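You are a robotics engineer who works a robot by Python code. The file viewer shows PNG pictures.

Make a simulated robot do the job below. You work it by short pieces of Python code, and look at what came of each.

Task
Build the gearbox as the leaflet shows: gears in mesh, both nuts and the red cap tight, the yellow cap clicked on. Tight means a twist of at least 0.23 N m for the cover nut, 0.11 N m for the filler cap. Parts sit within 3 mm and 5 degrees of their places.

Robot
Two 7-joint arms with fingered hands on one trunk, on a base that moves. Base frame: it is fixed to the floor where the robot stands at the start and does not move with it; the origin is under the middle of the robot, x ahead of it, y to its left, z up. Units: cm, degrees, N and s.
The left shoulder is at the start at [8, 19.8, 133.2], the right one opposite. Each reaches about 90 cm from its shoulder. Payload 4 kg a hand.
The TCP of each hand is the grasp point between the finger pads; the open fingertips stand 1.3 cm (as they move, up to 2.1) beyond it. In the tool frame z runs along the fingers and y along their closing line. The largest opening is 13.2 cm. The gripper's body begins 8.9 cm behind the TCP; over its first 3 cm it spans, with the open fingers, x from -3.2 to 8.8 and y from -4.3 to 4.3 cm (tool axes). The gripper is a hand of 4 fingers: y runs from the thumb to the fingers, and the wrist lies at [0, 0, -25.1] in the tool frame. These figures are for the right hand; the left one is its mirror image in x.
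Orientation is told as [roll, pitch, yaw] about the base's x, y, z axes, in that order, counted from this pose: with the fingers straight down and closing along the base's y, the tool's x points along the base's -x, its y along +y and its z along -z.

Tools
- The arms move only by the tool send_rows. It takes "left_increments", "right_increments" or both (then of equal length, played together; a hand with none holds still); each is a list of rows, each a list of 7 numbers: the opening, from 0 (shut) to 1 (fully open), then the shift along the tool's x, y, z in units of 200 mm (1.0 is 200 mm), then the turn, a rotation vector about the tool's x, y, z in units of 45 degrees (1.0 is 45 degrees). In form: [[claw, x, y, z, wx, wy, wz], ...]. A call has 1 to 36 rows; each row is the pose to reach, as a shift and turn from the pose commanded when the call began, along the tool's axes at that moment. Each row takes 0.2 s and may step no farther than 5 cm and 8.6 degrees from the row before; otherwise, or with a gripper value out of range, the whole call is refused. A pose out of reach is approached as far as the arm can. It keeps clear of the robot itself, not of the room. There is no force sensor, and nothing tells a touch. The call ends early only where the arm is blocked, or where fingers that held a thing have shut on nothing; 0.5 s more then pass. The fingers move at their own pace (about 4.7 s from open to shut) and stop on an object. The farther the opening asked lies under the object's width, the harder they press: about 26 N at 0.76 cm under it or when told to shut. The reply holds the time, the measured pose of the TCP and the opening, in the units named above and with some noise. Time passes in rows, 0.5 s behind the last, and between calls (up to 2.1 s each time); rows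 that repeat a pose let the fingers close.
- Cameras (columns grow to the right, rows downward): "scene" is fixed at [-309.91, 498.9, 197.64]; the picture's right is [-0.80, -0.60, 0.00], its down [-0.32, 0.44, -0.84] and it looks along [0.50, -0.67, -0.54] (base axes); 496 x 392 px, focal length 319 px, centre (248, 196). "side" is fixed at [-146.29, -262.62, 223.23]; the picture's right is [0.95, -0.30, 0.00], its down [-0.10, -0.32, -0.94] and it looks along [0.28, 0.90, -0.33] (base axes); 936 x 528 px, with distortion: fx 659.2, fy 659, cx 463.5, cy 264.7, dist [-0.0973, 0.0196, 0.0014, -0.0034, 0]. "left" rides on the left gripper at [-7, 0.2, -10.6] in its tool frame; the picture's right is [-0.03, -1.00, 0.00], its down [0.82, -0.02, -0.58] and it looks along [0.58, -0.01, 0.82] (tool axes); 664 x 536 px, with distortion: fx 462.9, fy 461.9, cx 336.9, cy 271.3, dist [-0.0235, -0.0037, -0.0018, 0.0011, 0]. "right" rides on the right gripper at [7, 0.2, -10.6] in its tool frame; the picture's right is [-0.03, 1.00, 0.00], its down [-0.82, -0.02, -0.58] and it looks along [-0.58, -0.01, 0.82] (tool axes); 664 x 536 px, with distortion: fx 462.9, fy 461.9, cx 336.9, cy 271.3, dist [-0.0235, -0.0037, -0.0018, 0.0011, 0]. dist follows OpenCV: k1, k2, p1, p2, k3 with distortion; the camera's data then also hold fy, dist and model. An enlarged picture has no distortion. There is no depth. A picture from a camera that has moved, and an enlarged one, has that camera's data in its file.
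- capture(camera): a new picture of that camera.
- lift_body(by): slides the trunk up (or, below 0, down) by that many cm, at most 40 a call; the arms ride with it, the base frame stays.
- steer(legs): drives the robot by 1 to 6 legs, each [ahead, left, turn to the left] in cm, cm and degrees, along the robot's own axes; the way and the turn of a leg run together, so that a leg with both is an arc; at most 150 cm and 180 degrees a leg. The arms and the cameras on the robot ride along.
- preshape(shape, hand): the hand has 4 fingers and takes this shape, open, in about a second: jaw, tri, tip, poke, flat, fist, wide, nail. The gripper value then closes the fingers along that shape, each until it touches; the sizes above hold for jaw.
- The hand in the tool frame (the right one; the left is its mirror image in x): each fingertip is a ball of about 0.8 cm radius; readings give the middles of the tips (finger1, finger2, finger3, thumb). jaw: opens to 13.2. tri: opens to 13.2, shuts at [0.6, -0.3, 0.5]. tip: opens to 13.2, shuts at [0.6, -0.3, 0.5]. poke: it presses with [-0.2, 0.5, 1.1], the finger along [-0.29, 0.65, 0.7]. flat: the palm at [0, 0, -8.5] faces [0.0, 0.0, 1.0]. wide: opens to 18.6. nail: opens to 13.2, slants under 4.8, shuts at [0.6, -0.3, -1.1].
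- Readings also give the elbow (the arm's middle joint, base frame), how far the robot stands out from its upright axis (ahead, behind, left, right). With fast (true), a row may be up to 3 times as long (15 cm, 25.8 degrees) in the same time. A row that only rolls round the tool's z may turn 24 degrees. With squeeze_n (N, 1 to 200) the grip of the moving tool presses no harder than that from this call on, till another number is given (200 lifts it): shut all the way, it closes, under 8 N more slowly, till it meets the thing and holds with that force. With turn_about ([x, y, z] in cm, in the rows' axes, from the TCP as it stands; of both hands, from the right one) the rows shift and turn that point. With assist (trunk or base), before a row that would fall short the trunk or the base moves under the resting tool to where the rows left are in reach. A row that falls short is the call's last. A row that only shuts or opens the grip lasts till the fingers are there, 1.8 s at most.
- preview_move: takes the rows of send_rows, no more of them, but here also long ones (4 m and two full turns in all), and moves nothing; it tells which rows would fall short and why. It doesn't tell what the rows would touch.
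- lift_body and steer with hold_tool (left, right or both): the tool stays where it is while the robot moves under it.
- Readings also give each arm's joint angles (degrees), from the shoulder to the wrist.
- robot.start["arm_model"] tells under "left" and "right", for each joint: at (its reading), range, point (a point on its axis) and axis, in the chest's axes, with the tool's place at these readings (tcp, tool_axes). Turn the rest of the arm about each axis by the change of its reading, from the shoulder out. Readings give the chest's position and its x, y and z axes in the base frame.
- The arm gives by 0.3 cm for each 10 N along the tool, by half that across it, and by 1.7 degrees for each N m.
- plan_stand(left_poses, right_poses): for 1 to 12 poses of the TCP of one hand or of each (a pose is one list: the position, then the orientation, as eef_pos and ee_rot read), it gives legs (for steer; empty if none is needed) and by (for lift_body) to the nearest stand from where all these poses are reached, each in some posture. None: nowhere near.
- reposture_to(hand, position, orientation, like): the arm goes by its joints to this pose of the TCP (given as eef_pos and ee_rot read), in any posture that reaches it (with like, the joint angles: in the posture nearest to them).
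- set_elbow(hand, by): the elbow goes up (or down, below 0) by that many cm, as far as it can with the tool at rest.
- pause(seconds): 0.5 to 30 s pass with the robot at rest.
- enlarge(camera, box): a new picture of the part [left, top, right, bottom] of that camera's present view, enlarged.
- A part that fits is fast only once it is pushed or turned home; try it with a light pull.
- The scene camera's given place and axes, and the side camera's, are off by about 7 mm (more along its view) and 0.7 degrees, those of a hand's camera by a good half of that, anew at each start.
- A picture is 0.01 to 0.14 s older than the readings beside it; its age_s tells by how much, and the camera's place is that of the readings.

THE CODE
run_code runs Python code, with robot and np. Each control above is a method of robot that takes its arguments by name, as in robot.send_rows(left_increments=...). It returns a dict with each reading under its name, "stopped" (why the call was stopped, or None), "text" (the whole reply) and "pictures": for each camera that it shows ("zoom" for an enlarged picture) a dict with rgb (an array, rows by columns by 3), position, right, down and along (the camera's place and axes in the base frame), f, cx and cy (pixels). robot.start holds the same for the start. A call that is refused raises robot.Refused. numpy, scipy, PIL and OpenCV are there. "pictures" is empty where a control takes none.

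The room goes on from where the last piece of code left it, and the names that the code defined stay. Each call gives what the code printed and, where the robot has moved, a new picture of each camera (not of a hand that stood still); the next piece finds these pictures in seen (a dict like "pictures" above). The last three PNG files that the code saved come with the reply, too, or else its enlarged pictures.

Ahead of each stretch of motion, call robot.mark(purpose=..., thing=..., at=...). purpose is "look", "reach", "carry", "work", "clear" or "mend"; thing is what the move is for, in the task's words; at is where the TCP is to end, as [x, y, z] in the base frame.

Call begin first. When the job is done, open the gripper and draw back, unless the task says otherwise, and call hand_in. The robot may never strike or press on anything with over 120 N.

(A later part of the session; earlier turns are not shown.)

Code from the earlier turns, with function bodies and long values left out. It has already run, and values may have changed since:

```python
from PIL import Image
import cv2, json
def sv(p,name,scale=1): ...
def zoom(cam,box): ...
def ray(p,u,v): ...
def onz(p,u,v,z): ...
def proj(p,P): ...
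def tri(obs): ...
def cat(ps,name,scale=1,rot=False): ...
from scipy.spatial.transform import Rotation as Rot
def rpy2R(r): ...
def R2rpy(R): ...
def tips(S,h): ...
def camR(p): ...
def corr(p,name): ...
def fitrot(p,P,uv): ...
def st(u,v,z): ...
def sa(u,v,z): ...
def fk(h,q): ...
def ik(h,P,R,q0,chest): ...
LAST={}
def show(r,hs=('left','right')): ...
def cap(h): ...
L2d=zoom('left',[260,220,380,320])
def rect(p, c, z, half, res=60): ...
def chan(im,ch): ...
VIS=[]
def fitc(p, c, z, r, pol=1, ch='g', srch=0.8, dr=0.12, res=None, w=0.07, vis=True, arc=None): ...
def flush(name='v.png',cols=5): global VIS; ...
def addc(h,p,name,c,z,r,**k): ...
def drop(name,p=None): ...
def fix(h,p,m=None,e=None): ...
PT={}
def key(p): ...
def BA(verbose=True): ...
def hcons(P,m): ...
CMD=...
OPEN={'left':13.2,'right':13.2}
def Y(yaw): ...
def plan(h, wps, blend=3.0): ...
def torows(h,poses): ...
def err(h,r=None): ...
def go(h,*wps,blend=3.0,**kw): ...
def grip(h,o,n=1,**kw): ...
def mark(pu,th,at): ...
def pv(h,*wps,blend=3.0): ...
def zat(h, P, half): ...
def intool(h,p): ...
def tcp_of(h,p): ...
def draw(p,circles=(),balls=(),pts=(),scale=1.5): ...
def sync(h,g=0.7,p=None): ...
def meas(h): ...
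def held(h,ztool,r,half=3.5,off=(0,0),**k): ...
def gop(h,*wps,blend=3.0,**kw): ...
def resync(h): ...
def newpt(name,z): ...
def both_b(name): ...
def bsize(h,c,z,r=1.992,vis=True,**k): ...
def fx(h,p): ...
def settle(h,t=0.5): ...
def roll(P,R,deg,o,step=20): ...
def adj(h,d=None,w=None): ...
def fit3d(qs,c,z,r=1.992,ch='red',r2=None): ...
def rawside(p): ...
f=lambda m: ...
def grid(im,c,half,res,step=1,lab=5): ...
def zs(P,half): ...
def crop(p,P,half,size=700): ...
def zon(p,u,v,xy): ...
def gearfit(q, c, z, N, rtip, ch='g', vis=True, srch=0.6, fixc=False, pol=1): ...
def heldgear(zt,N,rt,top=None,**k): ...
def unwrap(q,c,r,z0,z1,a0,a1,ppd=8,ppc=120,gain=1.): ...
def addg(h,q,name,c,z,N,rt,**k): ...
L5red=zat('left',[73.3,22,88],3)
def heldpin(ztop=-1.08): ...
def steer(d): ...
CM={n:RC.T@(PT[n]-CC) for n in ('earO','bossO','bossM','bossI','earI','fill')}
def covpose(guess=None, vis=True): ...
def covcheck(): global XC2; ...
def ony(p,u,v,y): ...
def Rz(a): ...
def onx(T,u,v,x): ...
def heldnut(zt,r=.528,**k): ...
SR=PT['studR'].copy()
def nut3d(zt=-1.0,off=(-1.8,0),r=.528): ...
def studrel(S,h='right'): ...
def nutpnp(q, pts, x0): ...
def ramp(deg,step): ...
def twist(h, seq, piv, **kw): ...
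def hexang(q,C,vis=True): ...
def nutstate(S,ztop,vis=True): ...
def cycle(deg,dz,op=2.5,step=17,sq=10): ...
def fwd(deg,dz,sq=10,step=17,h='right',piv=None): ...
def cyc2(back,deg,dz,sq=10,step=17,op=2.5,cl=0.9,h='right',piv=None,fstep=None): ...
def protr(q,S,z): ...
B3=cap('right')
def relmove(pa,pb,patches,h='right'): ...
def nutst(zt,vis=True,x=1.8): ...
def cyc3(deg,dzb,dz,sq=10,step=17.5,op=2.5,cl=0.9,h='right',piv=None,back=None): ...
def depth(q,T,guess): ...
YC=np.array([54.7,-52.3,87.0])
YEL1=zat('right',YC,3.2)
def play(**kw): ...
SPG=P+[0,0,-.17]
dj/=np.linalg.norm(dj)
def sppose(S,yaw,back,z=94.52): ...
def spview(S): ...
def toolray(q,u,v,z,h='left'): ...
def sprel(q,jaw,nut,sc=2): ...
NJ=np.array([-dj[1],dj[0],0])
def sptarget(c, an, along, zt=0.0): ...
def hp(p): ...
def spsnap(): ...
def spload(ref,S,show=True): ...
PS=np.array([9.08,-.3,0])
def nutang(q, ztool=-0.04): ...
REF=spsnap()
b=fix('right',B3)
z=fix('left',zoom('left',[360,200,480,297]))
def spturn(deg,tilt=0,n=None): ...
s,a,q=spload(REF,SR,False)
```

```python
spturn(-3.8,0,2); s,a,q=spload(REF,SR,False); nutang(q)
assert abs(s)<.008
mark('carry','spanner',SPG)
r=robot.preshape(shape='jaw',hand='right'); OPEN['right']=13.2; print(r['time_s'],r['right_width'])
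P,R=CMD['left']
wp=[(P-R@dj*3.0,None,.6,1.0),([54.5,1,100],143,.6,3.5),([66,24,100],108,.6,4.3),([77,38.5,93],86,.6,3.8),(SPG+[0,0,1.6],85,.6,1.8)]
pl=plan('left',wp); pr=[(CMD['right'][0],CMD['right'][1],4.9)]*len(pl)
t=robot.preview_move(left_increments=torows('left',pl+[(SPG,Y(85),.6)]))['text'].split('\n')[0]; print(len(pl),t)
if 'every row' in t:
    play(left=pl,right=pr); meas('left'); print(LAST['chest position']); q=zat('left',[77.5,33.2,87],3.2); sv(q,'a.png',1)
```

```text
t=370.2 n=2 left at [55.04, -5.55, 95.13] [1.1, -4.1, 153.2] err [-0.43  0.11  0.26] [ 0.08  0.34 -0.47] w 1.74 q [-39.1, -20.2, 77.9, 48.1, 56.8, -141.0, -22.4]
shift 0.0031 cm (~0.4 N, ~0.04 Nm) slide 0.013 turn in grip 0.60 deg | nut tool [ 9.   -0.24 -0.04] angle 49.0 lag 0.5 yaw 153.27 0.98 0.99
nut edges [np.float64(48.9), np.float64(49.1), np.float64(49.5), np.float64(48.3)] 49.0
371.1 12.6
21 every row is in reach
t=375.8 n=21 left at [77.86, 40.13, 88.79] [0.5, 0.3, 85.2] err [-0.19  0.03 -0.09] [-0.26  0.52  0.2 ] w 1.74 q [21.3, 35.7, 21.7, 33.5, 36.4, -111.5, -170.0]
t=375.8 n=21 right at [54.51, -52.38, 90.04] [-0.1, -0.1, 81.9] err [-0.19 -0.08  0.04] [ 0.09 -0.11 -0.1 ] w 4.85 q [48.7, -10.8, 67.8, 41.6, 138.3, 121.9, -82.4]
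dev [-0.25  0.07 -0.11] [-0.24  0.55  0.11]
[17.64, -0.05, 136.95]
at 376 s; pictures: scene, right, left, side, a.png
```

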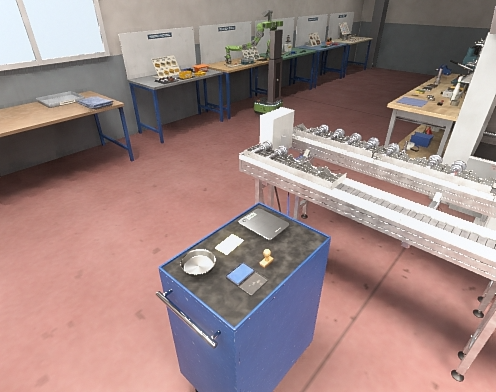

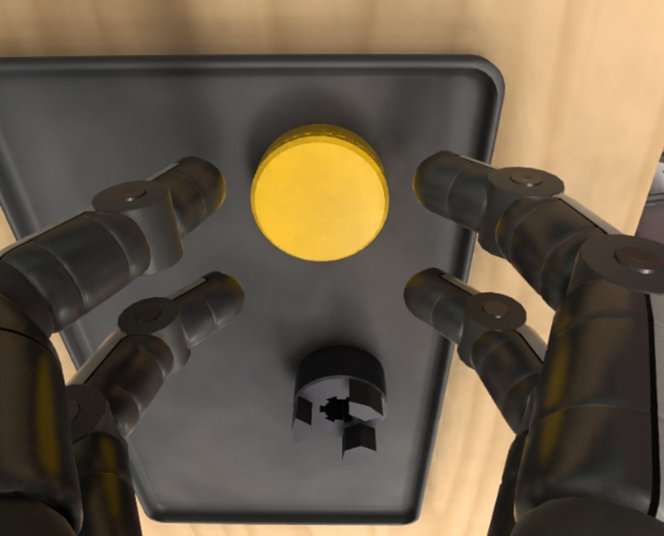

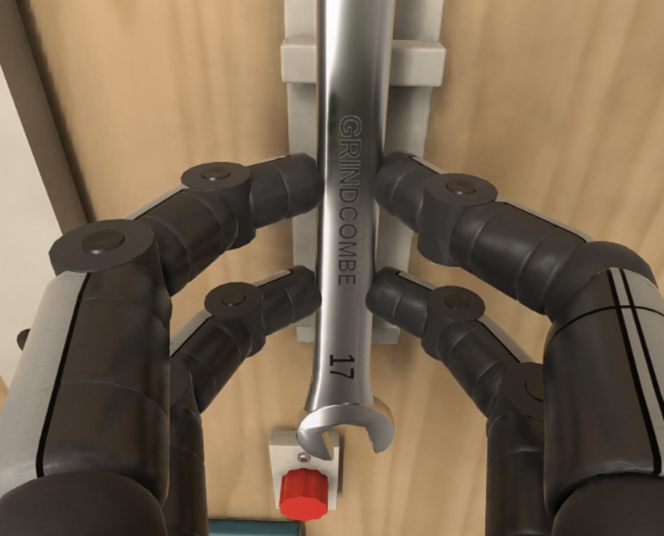

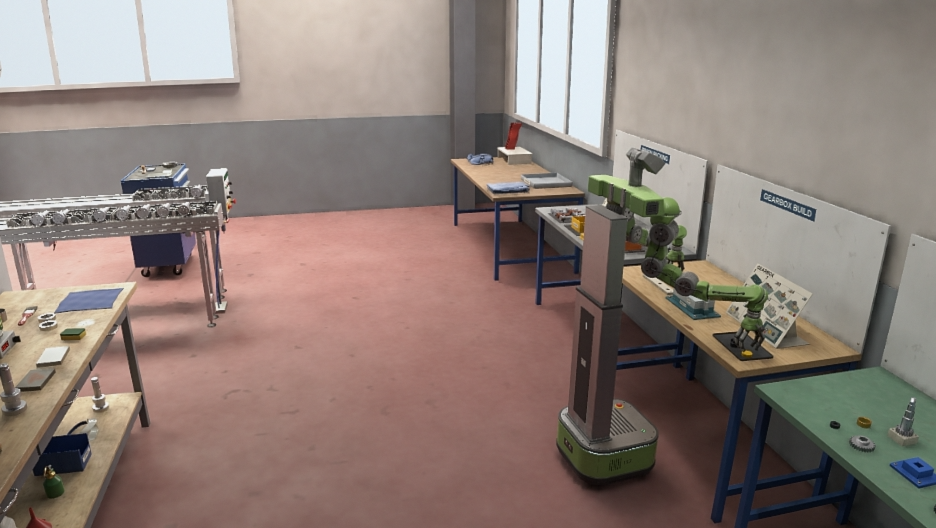

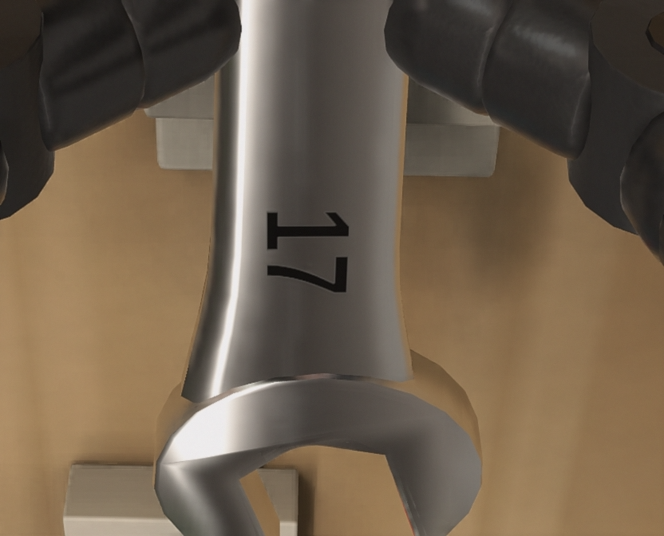

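```python
RED9=zat('left',[74.5,23,88],2.2); YEL2=zat('right',YC,3.0); CPL2=zat('right',[55.7,-42.7,87.5],3.0)
obs=[]
for nm in ['L2d','L4red','L5red','L6red','RED7','RED8','RED9']:
    p=fix('left',globals()[nm])
    try:
        C,rr,ql=fitc(p,[74.5,22.8,88.4],88.4,1.42,pol=1,ch='r',srch=1.3,dr=.08,w=.12); print(nm,C,round(rr,3),ql,p['position']); obs.append((nm,p,C))
    except Exception as e: print(nm,e)
VIS[:]=[cv2.resize(v,(250,250)) for v in VIS]; flush()
cat([L2d,L5red,RED9],'a.png',.9)
```

```text
L2d [75.28 23.35 88.4 ] 1.22 0.21 [ 95.61  22.36 115.52]
L4red [74.94 23.28 88.4 ] 1.219 0.3 [ 86.56  22.29 115.65]
L5red [74.11 23.33 88.4 ] 1.211 0.27 [ 63.32  20.56 107.31]
L6red [74.21 23.43 88.4 ] 1.192 0.27 [ 63.45  20.69 104.52]
RED7 [73.83 22.51 88.4 ] 1.364 0.14 [ 75.78  45.53 106.88]
RED8 [75.74 23.14 88.4 ] 1.294 0.12 [ 78.06  47.04 100.65]
RED9 [75.64 22.53 88.4 ] 1.282 0.16 [77.97 47.33 99.76]
at 376 s; pictures: v.png, a.png
```

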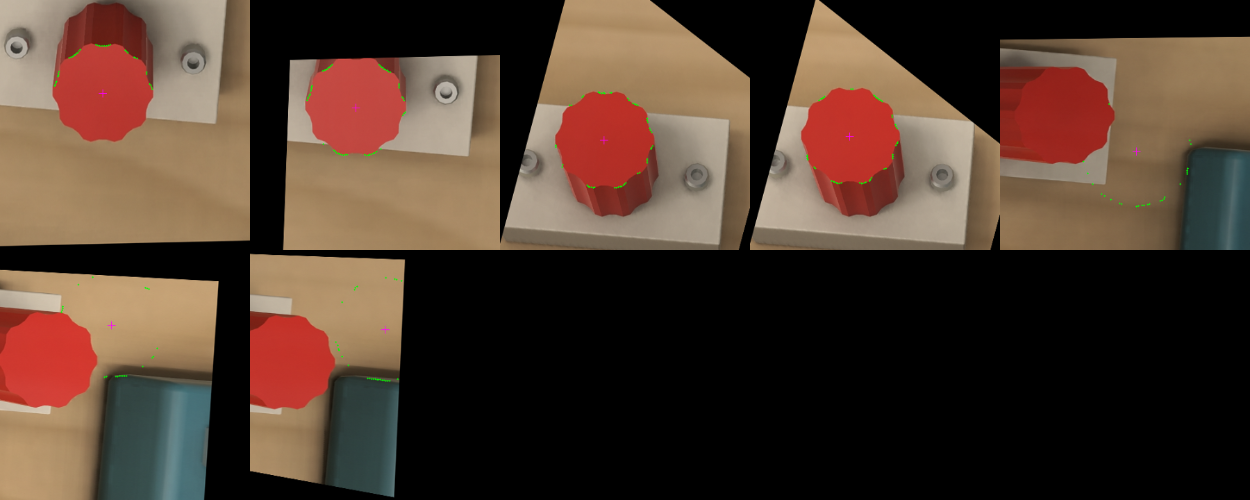

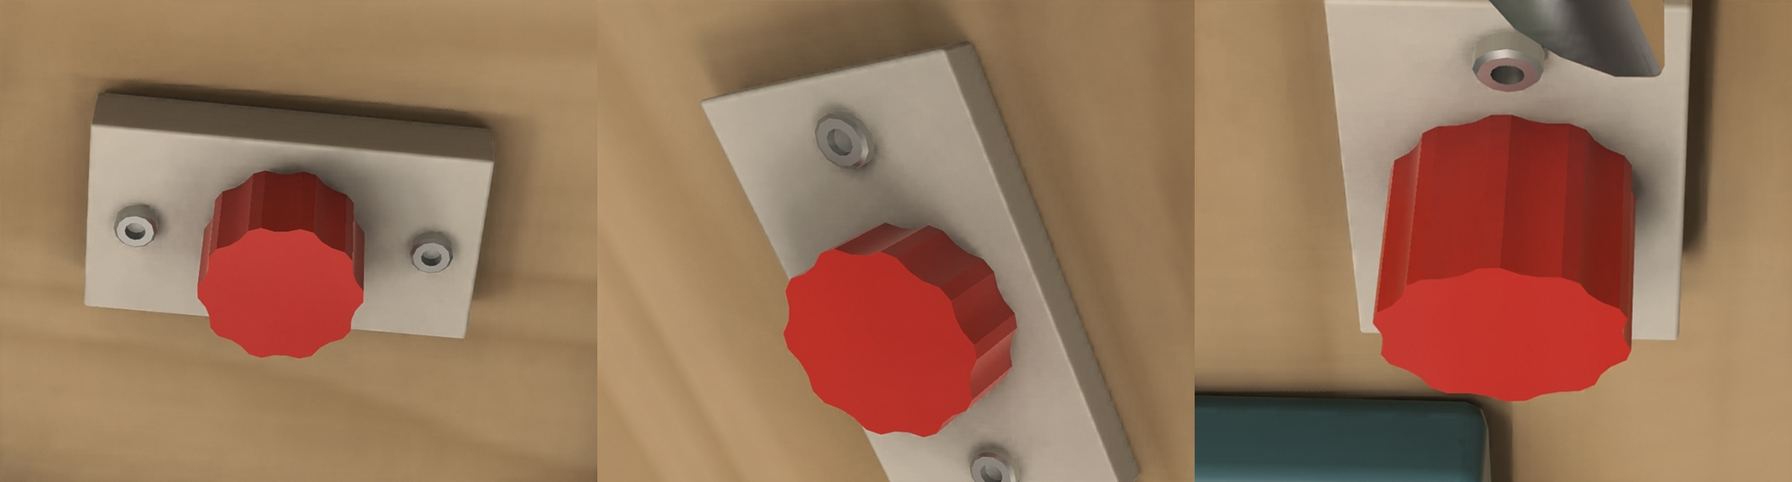

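```python
obs=[]
for nm in ['L2d','L4red','L5red','L6red','RED7','RED8','RED9']:
    p=fix('left',globals()[nm])
    C,rr,ql=fitc(p,[74.7,23.5,87.6],87.6,1.27,pol=1,ch='r',srch=.6,dr=.04,w=.12); print(nm,C,round(rr,3),ql); obs.append((p,*proj(p,C)[0]))
print(tri(obs),tri(obs[2:]))
VIS[:]=[cv2.resize(v,(250,250)) for v in VIS]; flush()
RC=tri(obs[2:])[0]
# height of cap: near flute edge top and bottom in RED9
X=onz(RED9,(1505-1195)/.9,268/.9,RC[2]); o,d=ray(RED9,(1512-1195)/.9,115/.9); t=np.linalg.norm((X-o)[:2])/np.linalg.norm(d[:2]); print('top edge',X,'bottom',o+t*d)
p=fix('left',L2d); print([onz(p,u/.9,v/.9,(o+t*d)[2]) for u,v in [(92,124),(494,161),(465,338),(85,304),(135,230),(431,257)]])
Image.fromarray(np.hstack([rect(fix('left',globals()[k]),RC,RC[2],1.8,150) for k in ('L2d','L6red','RED7')])).save('b.png')
obs=[]
for p in (YEL1,YEL2):
    C,rr,ql=fitc(p,YC,87.0,2.15,pol=1,ch='g',srch=.6,dr=.03,w=.04,vis=False); print(C,rr,ql,p['position']); obs.append((p,*proj(p,C)[0]))
```

```text
L2d [74.71 23.4  87.6 ] 1.229 0.16
L4red [74.58 23.32 87.6 ] 1.254 0.23
L5red [74.59 23.43 87.6 ] 1.227 0.31
L6red [74.78 23.56 87.6 ] 1.227 0.31
RED7 [74.69 23.36 87.6 ] 1.258 0.24
RED8 [74.65 23.25 87.6 ] 1.253 0.3
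RED9 [74.58 23.41 87.6 ] 1.244 0.24
(array([74.65, 23.42, 87.65]), [0.08, 0.12, 0.08, 0.14, 0.04, 0.05, 0.08]) (array([74.65, 23.48, 87.68]), [0.1, 0.09, 0.05, 0.05, 0.07])
top edge [74.77 24.9  87.68] bottom [74.74 24.9  86.12]
[array([76.87, 26.37, 86.12]), array([76.32, 20.06, 86.12]), array([72.77, 20.36, 86.12]), array([73.34, 26.67, 86.12]), array([74.86, 25.78, 86.12]), array([74.43, 20.99, 86.12])]
[ 54.73 -52.1   87.  ] 2.1479502072489964 0.85 [ 53.   -58.94 103.73]
[ 54.67 -52.31  87.  ] 2.156640458091722 0.72 [ 52.92 -59.13 100.86]
at 376 s; pictures: v.png, b.png
```

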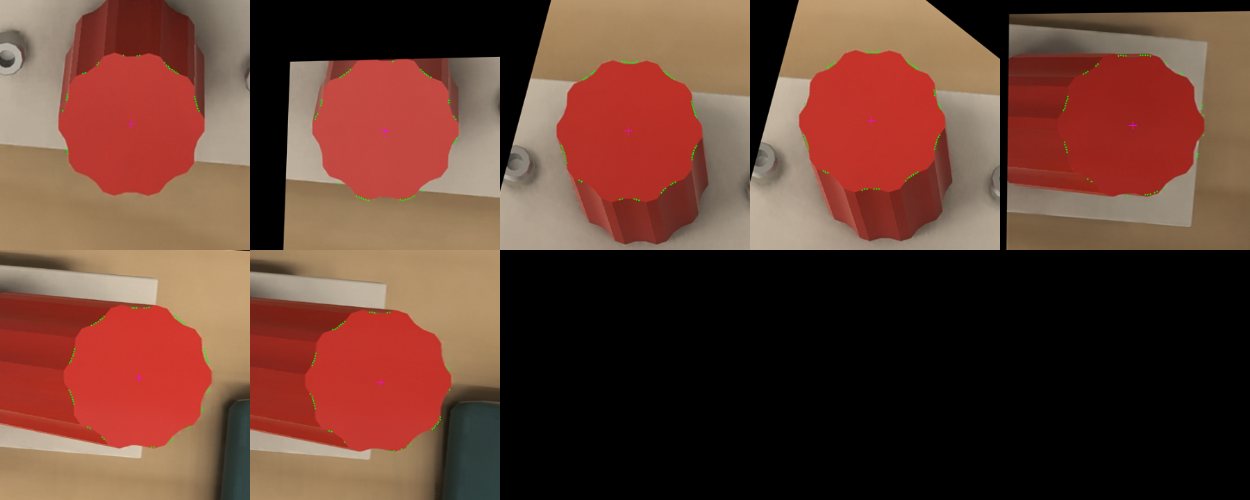

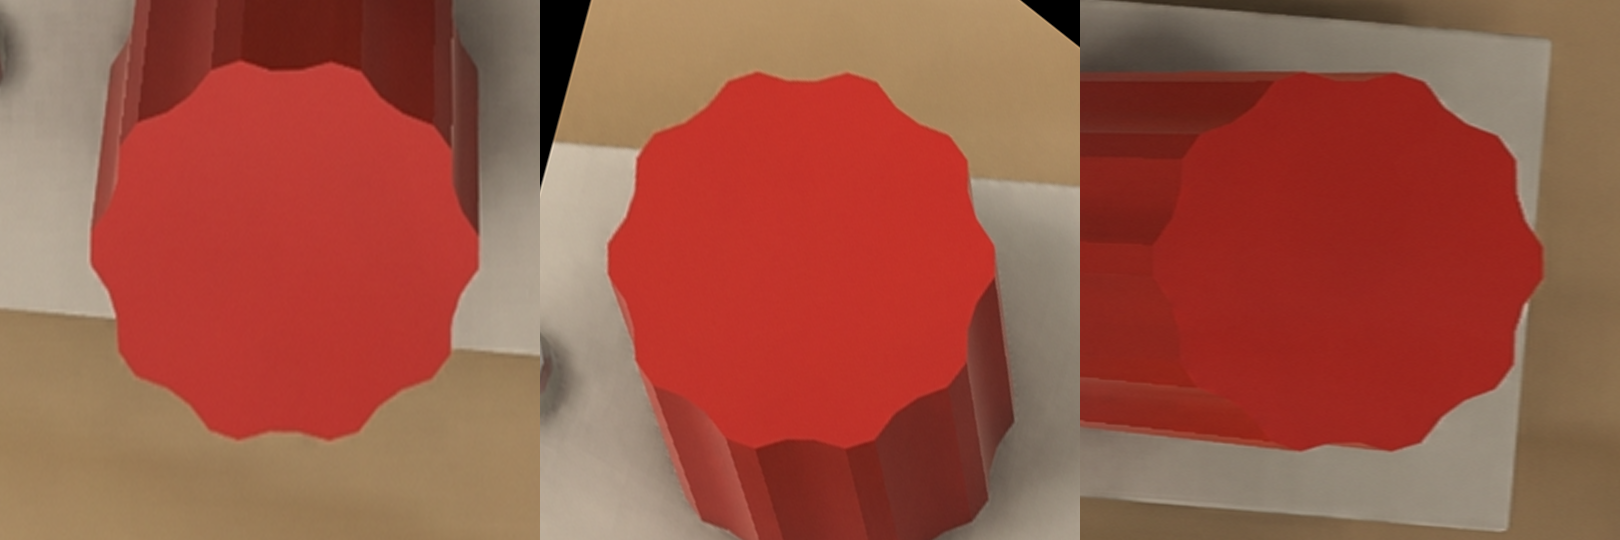

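```python
RC=np.array([74.65,23.4,87.65])
gop('left',(SPG+[.15,0,0],85,.6,.6),blend=2); meas('left')
P,R=CMD['left']; tg=RC-Y(126)@np.array([1.8,0,0])
mark('clear','spanner',P+[0,0,4])
grip('left',3.8)
mark('reach','red cap',[tg[0],tg[1],87.55])
gop('left',(P+[0,0,3.8],None,3.8,1.5),([tg[0]+.5,tg[1]+2,91.3],120,3.8,3),([tg[0],tg[1],89.8],126,3.8,1.5)); meas('left')
q=zat('left',RC,2.5); P_,R_=tcp_of('left',q)
C,rr,ql=fitc(q,RC,RC[2],1.27,pol=1,ch='r',srch=.6,dr=.04,w=.12); print(C,rr,R_.T@(C-P_)); flush(); sv(q,'a.png',1.5)
```

```text
t=377.7 n=4 left at [78.08, 40.18, 87.39] [0.1, 0.0, 84.5] err [-0.12  0.08  0.11] [ 0.01  0.1  -0.5 ] w 1.74 q [20.9, 37.5, 18.4, 32.5, 34.2, -107.3, -172.3]
dev [-0.02 -0.02  0.09] [-0.01  0.11 -0.49]
t=379.1 n=1 left at [78.04, 40.17, 87.35] [0.1, 0.0, 84.5] err [-0.16  0.07  0.07] [ 0.01  0.1  -0.5 ] w 3.73 q [21.0, 37.5, 18.4, 32.4, 34.1, -107.2, -172.3]
tips [[-1.79, 2.68, 0.49], [1.78, 2.65, 0.51], [1.82, -2.55, 0.5], [-1.78, -2.62, 0.46]]
t=381.6 n=11 left at [73.39, 24.67, 89.85] [0.4, 0.0, 125.6] err [-0.2  -0.19  0.05] [-0.23  0.32 -0.4 ] w 3.84 q [6.0, 7.1, 46.1, 46.9, 43.9, -124.9, -106.8]
dev [-0.15 -0.03  0.06] [-0.12  0.28 -0.39]
[74.7  23.46 87.65] 1.290873880910489 [ 1.94 -0.1   2.22]
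at 382 s; pictures: scene, left, side, v.png, a.png
```

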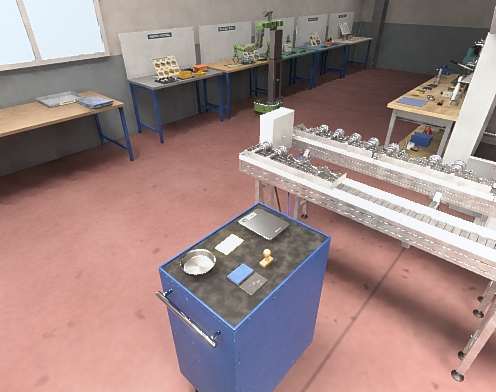

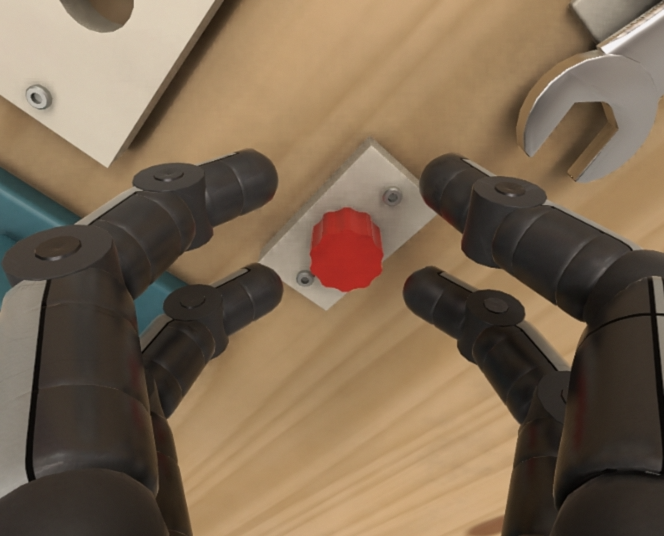

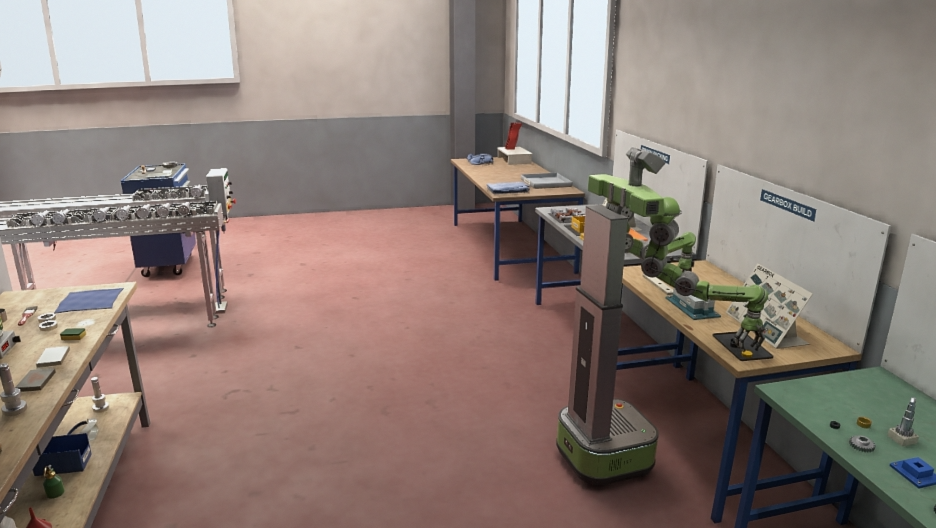

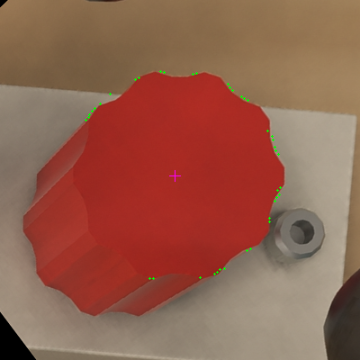

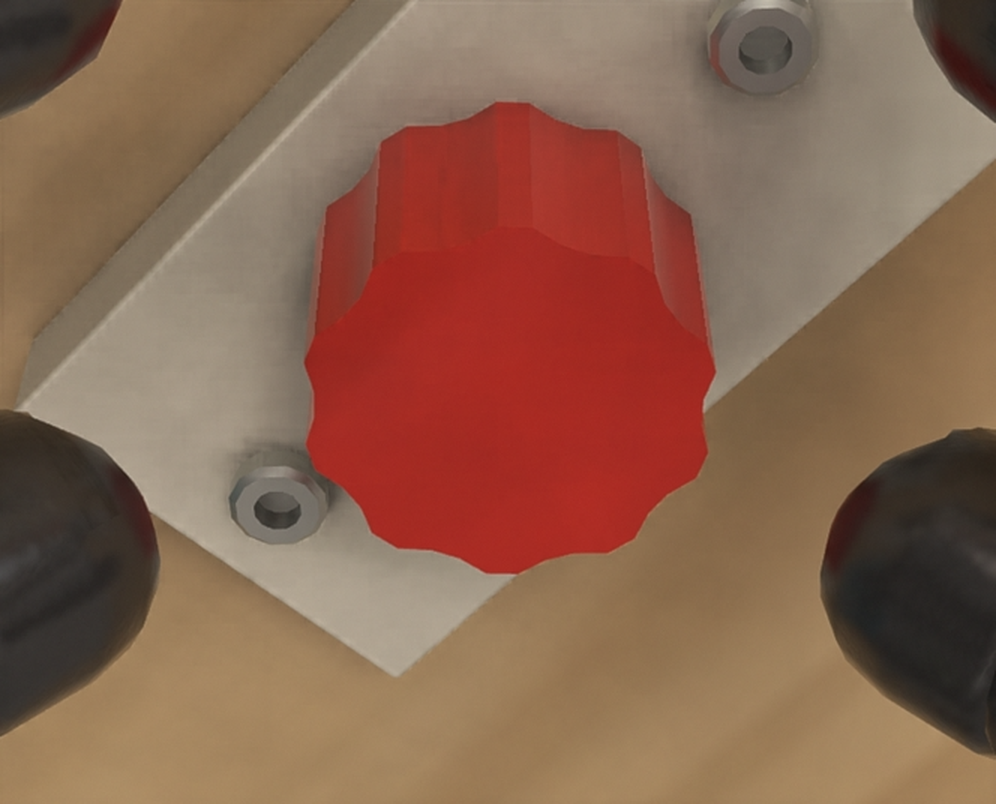

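```python
Tl=R_.T@(C-P_)
q=zat('right',YC,3.0); P_,R_=tcp_of('right',q); C,rr,ql=fitc(q,YC,87.0,2.15,pol=1,ch='g',srch=.6,dr=.03,w=.04); Tr=R_.T@(C-P_); print(Tr,rr)
C2,r2,ql=fitc(q,C-[0,0,.15],86.85,2.3,pol=1,ch='yel',srch=.3,dr=.02,w=.04,arc=(-10,170)); print(C2-C,r2)
a=CMD['left'][0]+CMD['left'][1]@(Tl-[1.8,0,-.15]); b=CMD['right'][0]+CMD['right'][1]@(Tr-[0,0,.1]); print(a,b)
gl=plan('left',[(a,None,3.8,.9)],2); gr=plan('right',[(b,None,4.6,1.1)],2)
play(left=gl,right=gr); meas('left'); meas('right')
play(left=[(a,CMD['left'][1],1.3)]*2,right=[(b,CMD['right'][1],2.5)]*2,squeeze_n=14); meas('left'); meas('right'); print(LAST['left_fingertips'],LAST['right_fingertips']); flush()
```

```text
[-0.15 -0.11  3.01] 2.14061070613915
[-0.   -0.   -0.15] 2.2902111184091805
[73.75 24.8  87.43] [ 54.83 -52.17  87.09]
t=383.0 n=4 left at [73.44, 24.89, 87.51] [0.4, 0.1, 125.5] err [-0.31  0.09  0.08] [-0.31  0.27 -0.5 ] w 3.84 q [6.0, 8.5, 42.1, 46.3, 41.0, -119.9, -109.7]
t=383.0 n=4 right at [54.63, -52.24, 87.04] [-0.1, -0.2, 81.9] err [-0.2  -0.07 -0.05] [ 0.18 -0.13 -0.1 ] w 4.59 q [48.4, -9.3, 62.3, 41.8, 141.5, 116.3, -79.0]
dev [-0.22  0.03  0.  ] [-0.21  0.27 -0.47]
dev [-0.23 -0.09 -0.04] [ 0.18 -0.15 -0.1 ]
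t=388.1 n=2 left at [73.45, 24.89, 87.51] [0.4, 0.0, 125.5] err [-0.3   0.09  0.08] [-0.23  0.32 -0.5 ] w 1.88 q [6.0, 8.5, 42.1, 46.4, 41.0, -119.9, -109.7]
t=388.1 n=2 right at [54.64, -52.24, 87.04] [-0.1, -0.2, 81.9] err [-0.19 -0.07 -0.05] [ 0.18 -0.13 -0.1 ] w 2.92 q [48.4, -9.3, 62.4, 41.8, 141.5, 116.3, -79.0]
dev [-0.21  0.03  0.  ] [-0.16  0.29 -0.46]
dev [-0.22 -0.09 -0.03] [ 0.17 -0.15 -0.09]
[[-1.8, 0.45, 0.03], [1.83, 1.74, 0.39], [1.78, -1.7, 0.45], [-1.8, -0.78, 0.15]] [[1.84, 2.13, 0.42], [-1.8, 2.2, 0.47], [-1.78, -2.12, 0.46], [1.92, -2.2, 0.47]]
at 388 s; pictures: scene, right, left, side, v.png
```

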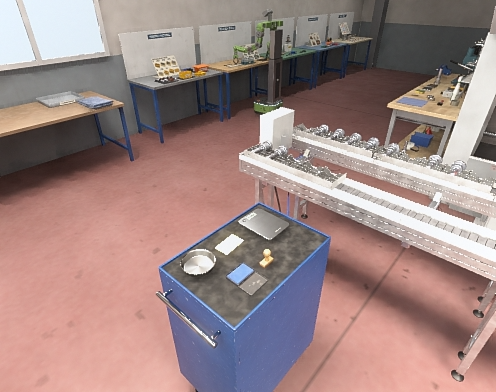

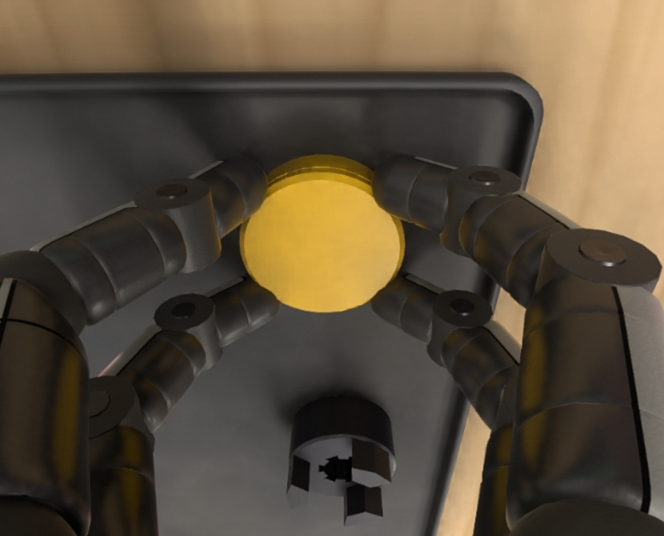

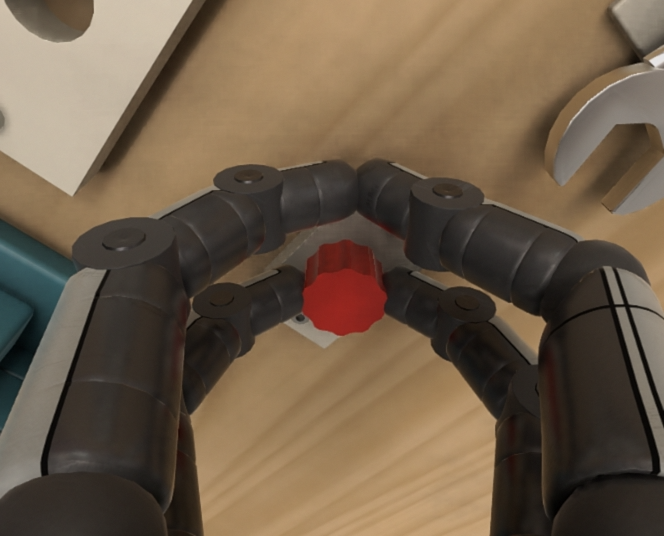

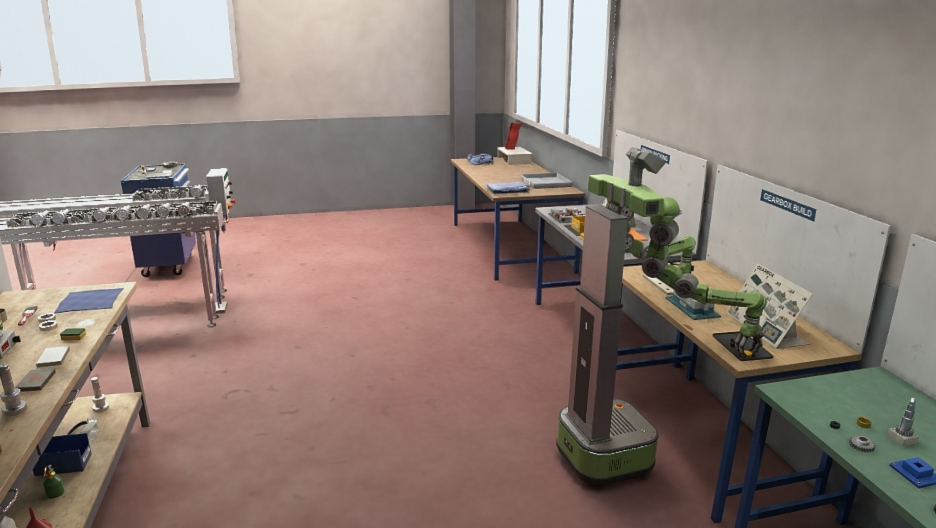

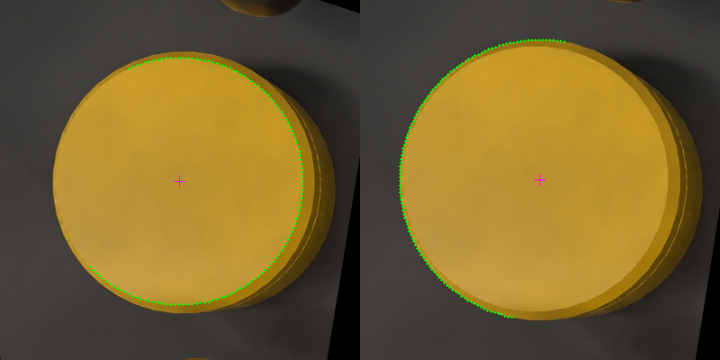

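```python
CPL3=zat('right',[55.7,-42.7,87.5],3.0); RH0=fix('left',zoom('left',[275,230,415,343]))
BM=np.array([64.44,3.74,94.6]); Pl=CMD['left'][0]; Pr=CMD['right'][0]
mark('carry','yellow cap',[BM[0],BM[1],95.2])
gl=plan('left',[(Pl+[0,0,2.6],None,1.3,.7),([68,28,99],150,1.3,1.3)])
gr=plan('right',[(Pr+[0,0,3],None,2.5,1.3),([57,-40,96],65,2.5,3.8),([62.5,-10,101.3],15,2.5,4.3),([BM[0],BM[1]-.5,100.6],-5,2.5,3.5),([BM[0],BM[1],98.3],-5,2.5,1.3)])
gl+=[gl[-1]]*(len(gr)-len(gl))
t=robot.preview_move(right_increments=torows('right',gr),left_increments=torows('left',gl))['text'].split('\n')[0]; print(len(gr),t)
if 'every row' in t:
    play(left=gl,right=gr); meas('right')
    held('right',.1,2.145,half=3.0,pol=1,ch='g',srch=.5,dr=.03,w=.04)
    RH1=fix('left',zoom('left',[275,230,415,343])); cat([RH0,RH1],'a.png',1.3); flush()
```

```text
21 every row is in reach
t=393.5 n=21 left at [67.8, 28.01, 99.03] [0.6, -0.1, 149.7] err [-0.2   0.01  0.03] [-0.47  0.39 -0.3 ] w 1.76 q [10.9, -10.6, 74.4, 47.4, 58.4, -145.3, -73.3]
t=393.5 n=21 right at [64.22, 3.56, 98.45] [0.2, -0.3, -5.0] err [-0.22 -0.18  0.15] [ 0.17 -0.32  0.  ] w 2.89 q [-30.8, 3.7, 46.5, 67.7, 108.1, 161.3, 54.1]
dev [-0.13 -0.24  0.19] [ 0.16 -0.35 -0.  ]
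in tool (by z) [-0.05  0.07  0.1 ] r 2.16 0.41 (by size) [0.   0.07 0.03]
at 394 s; pictures: scene, right, left, side, a.png, v.png
```

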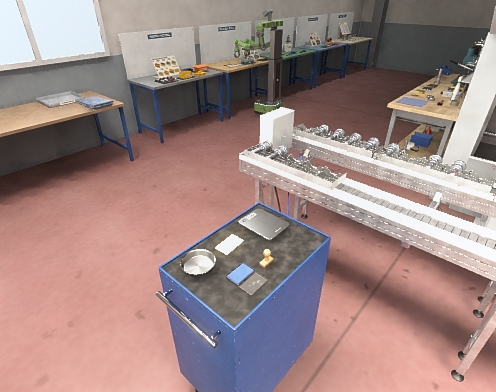

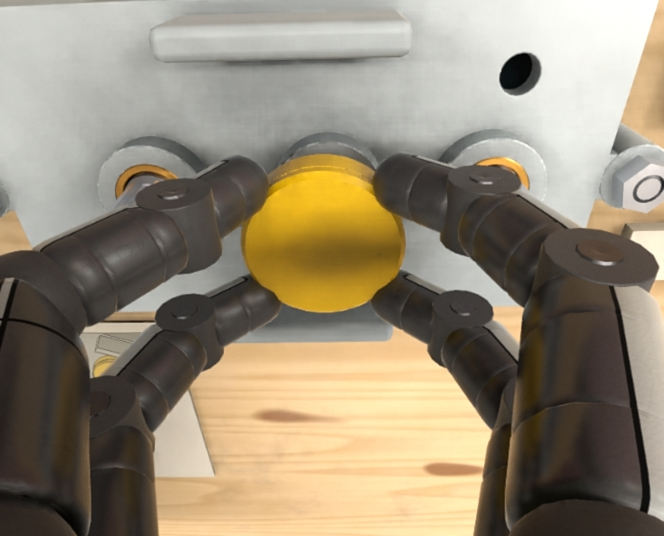

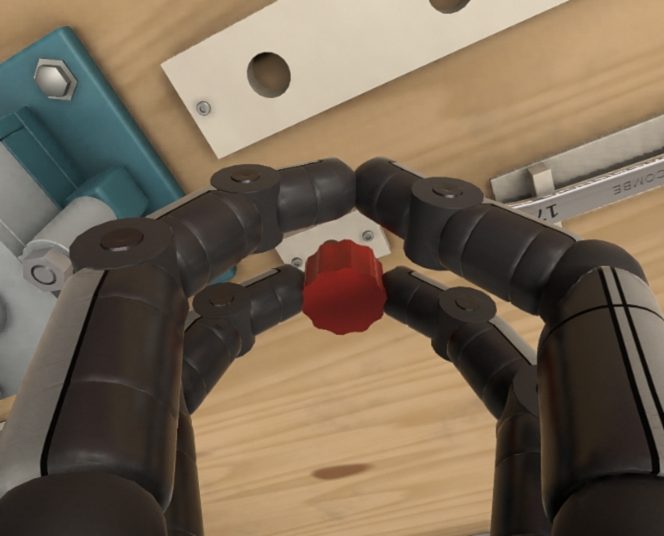

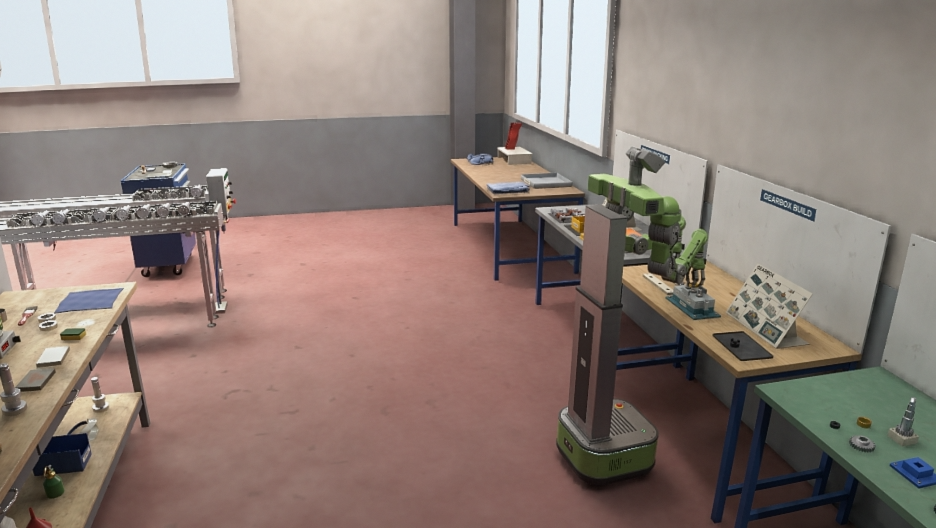

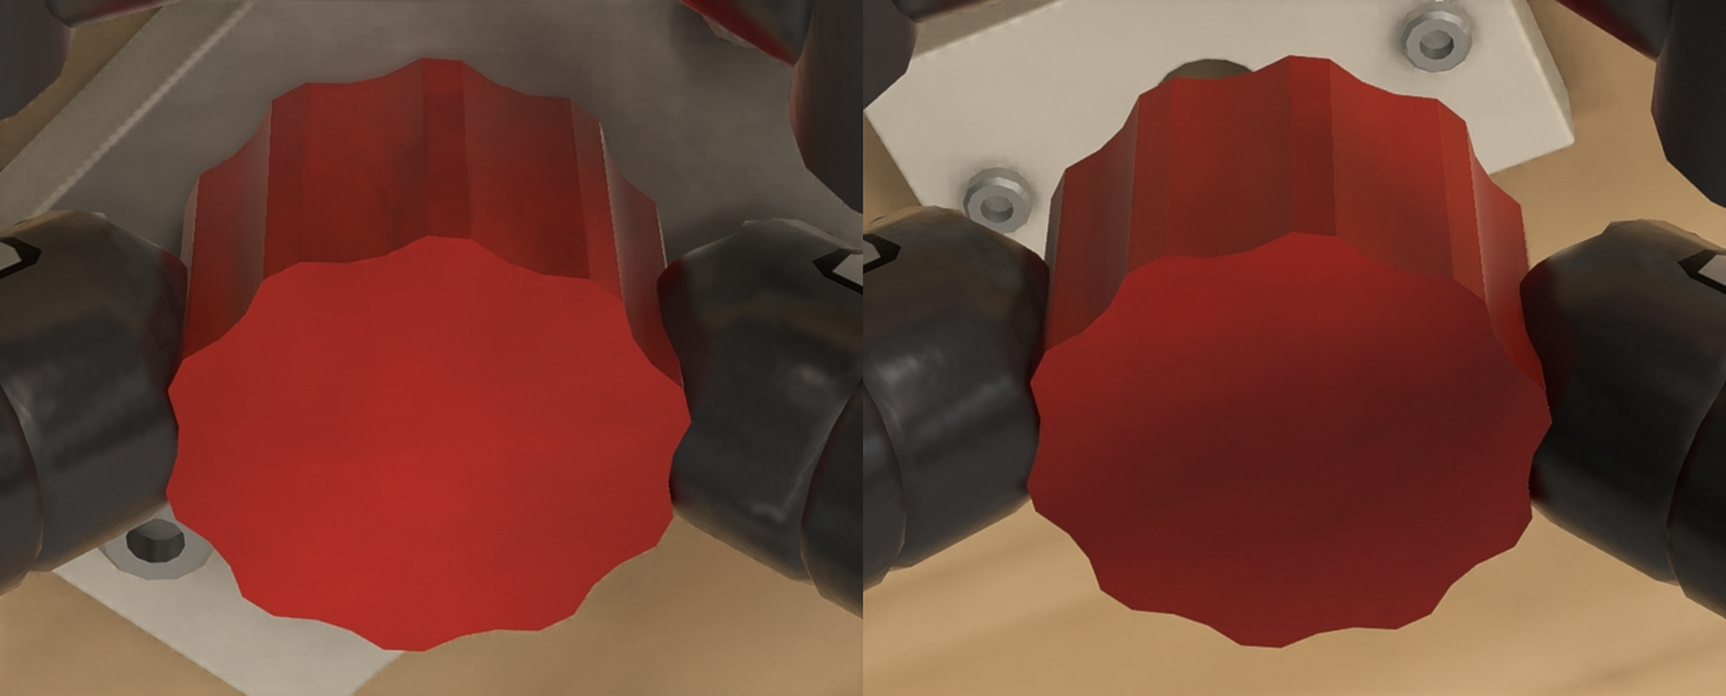

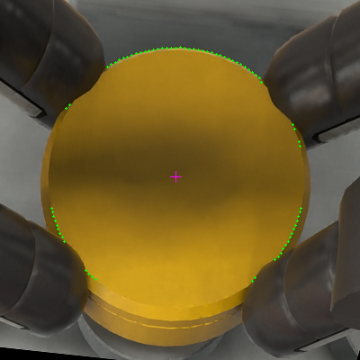

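```python
W=fix('right',cap('right')); P_,R_=tcp_of('right',W); WY=W
BO=np.array([63.95,-2.23,94.6]); BI=np.array([64.92,9.22,94.6]); cs=[]
for B in (BO,BI):
    q=zat('right',B,2.6); C,rr,ql=fitc(q,B,B[2],1.275,pol=1,ch='yel',srch=.5,dr=.02,w=.04,arc=(150,275) if B is BO else (85,210)); print(C,rr,ql)
    C2,rr,ql=fitc(q,C,B[2],1.83,pol=0,srch=.15,dr=.02,w=.04,arc=(140,290) if B is BO else (70,220)); print('   ',C2,rr,ql); cs.append(C)
print(np.linalg.norm(cs[0]-cs[1]))
q=zat('right',BM-[1,0,0],2.2); sv(q,'b.png',1.5); QM=q
q=zat('right',[61.35,10.2,93.6],1.5); C,rr,ql=fitc(q,[61.35,10.2,93.6],93.6,.66,pol=-1,srch=.5,dr=.06); print('fill',C,rr,ql)
print('rib',[onz(W,u,v,96.0) for u,v in [(411,22),(411,56),(151,28),(153,61)]])
flush()
```

```text
[64.04 -2.51 94.6 ] 1.276317642344225 0.9
    [64.04 -2.48 94.6 ] 1.9040083180423963 0.63
[65.07  9.16 94.6 ] 1.287674925696354 0.96
    [65.07  9.14 94.6 ] 1.9221563914299327 0.83
11.708671057819894
fill [61.5  10.07 93.6 ] 0.6537411714769713 0.82
rib [array([59.33,  6.32, 96.  ]), array([60.13,  6.3 , 96.  ]), array([58.73, -0.3 , 96.  ]), array([59.5, -0.5, 96. ])]
at 394 s; pictures: b.png, v.png
```

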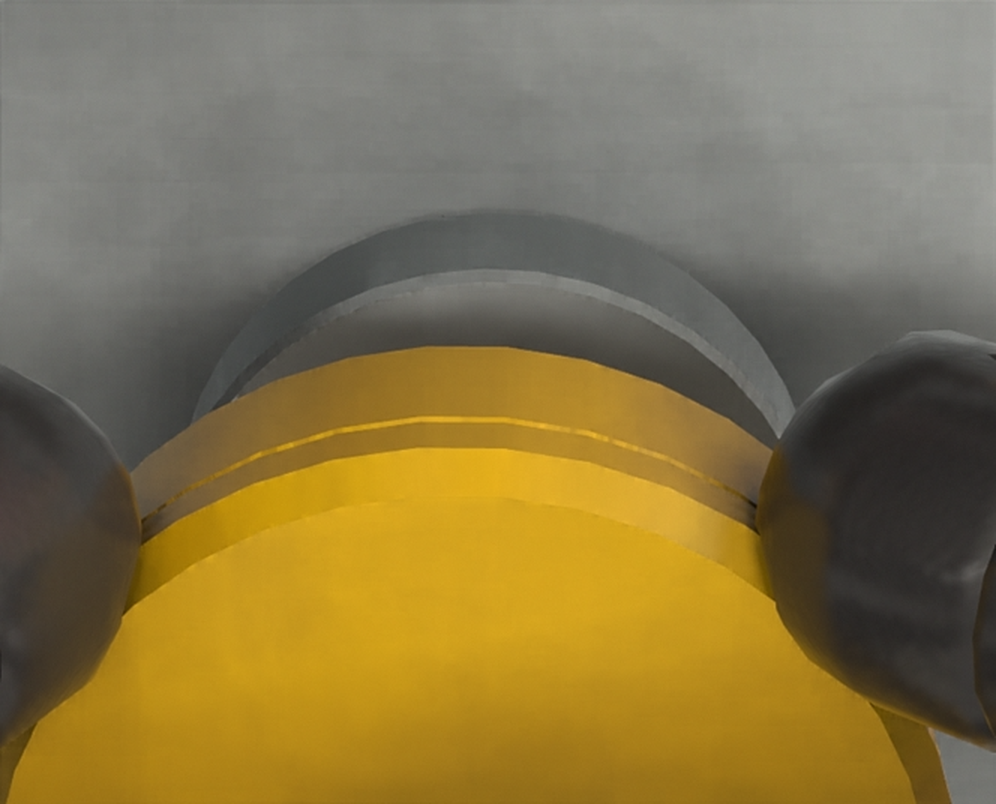

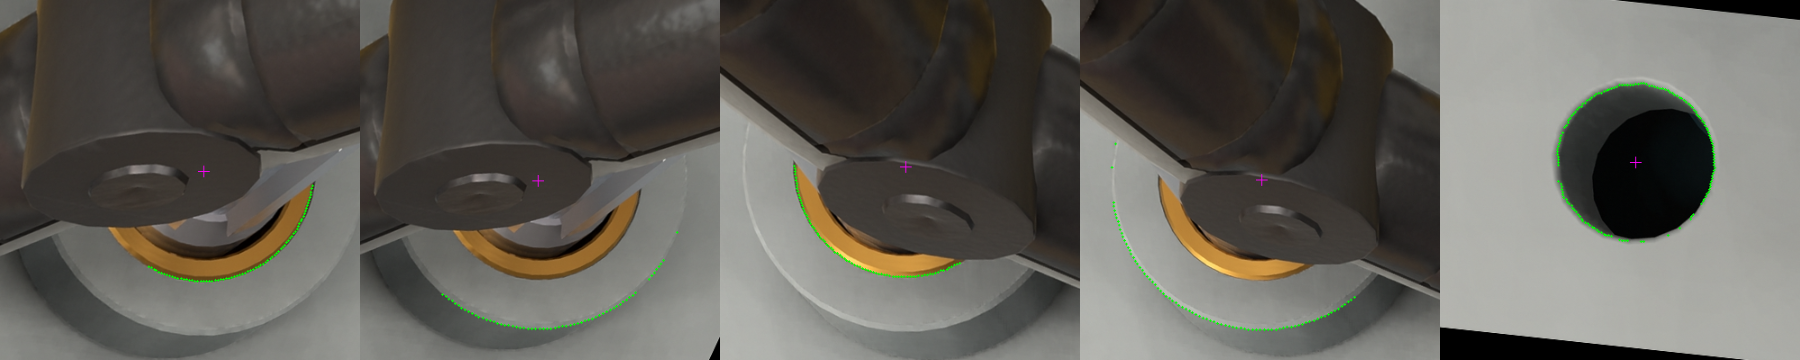

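```python
k=11.5/np.linalg.norm(cs[0]-cs[1]); c2=[W['position']+(c-W['position'])*k for c in cs]; M=c2[0]+(c2[1]-c2[0])*6/11.5; TM=R_.T@(M-P_); print(c2,M,TM)
C,rr,ql=fitc(QM,M-[0,0,.05],M[2]-.05,1.88,pol=0,srch=.15,dr=.01,w=.03,arc=(135,215),vis=False); print(C,rr,ql)
TY=np.array([-.02,.07,.07])
P,R=CMD['right']; a=P+R@(TM-TY-[0,0,1.45-.3]); print(a)
gop('right',(a+[0,0,.7],None,2.5,.8),(a,None,2.5,.3),blend=2); meas('right')
held('right',.07,2.15,half=3.0,pol=1,ch='g',srch=.5,dr=.03,w=.04,vis=False); q=zat('right',M+[-1,0,0],2.8); sv(q,'a.png',1.5); s=zs(BM,3); sv(s,'s.png',1.5)
```

```text
[array([63.93, -2.38, 94.86]), array([64.94,  9.08, 94.86])] [64.46  3.6  94.86] [-0.01  0.15  3.67]
[64.47  3.59 94.81] 1.8794899802157163 0.87
[64.44  3.82 95.85]
t=395.2 n=6 right at [64.12, 3.74, 96.01] [0.2, -0.4, -5.0] err [-0.32 -0.08  0.16] [ 0.16 -0.42  0.  ] w 2.88 q [-31.0, 3.9, 42.4, 68.4, 116.7, 151.5, 62.9]
dev [-0.25 -0.18  0.25] [ 0.1  -0.37  0.01]
in tool (by z) [-0.03  0.12  0.07] r 2.184 0.41 (by size) [ 0.08  0.13 -0.1 ]
at 395 s; pictures: scene, right, side, a.png, s.png
```

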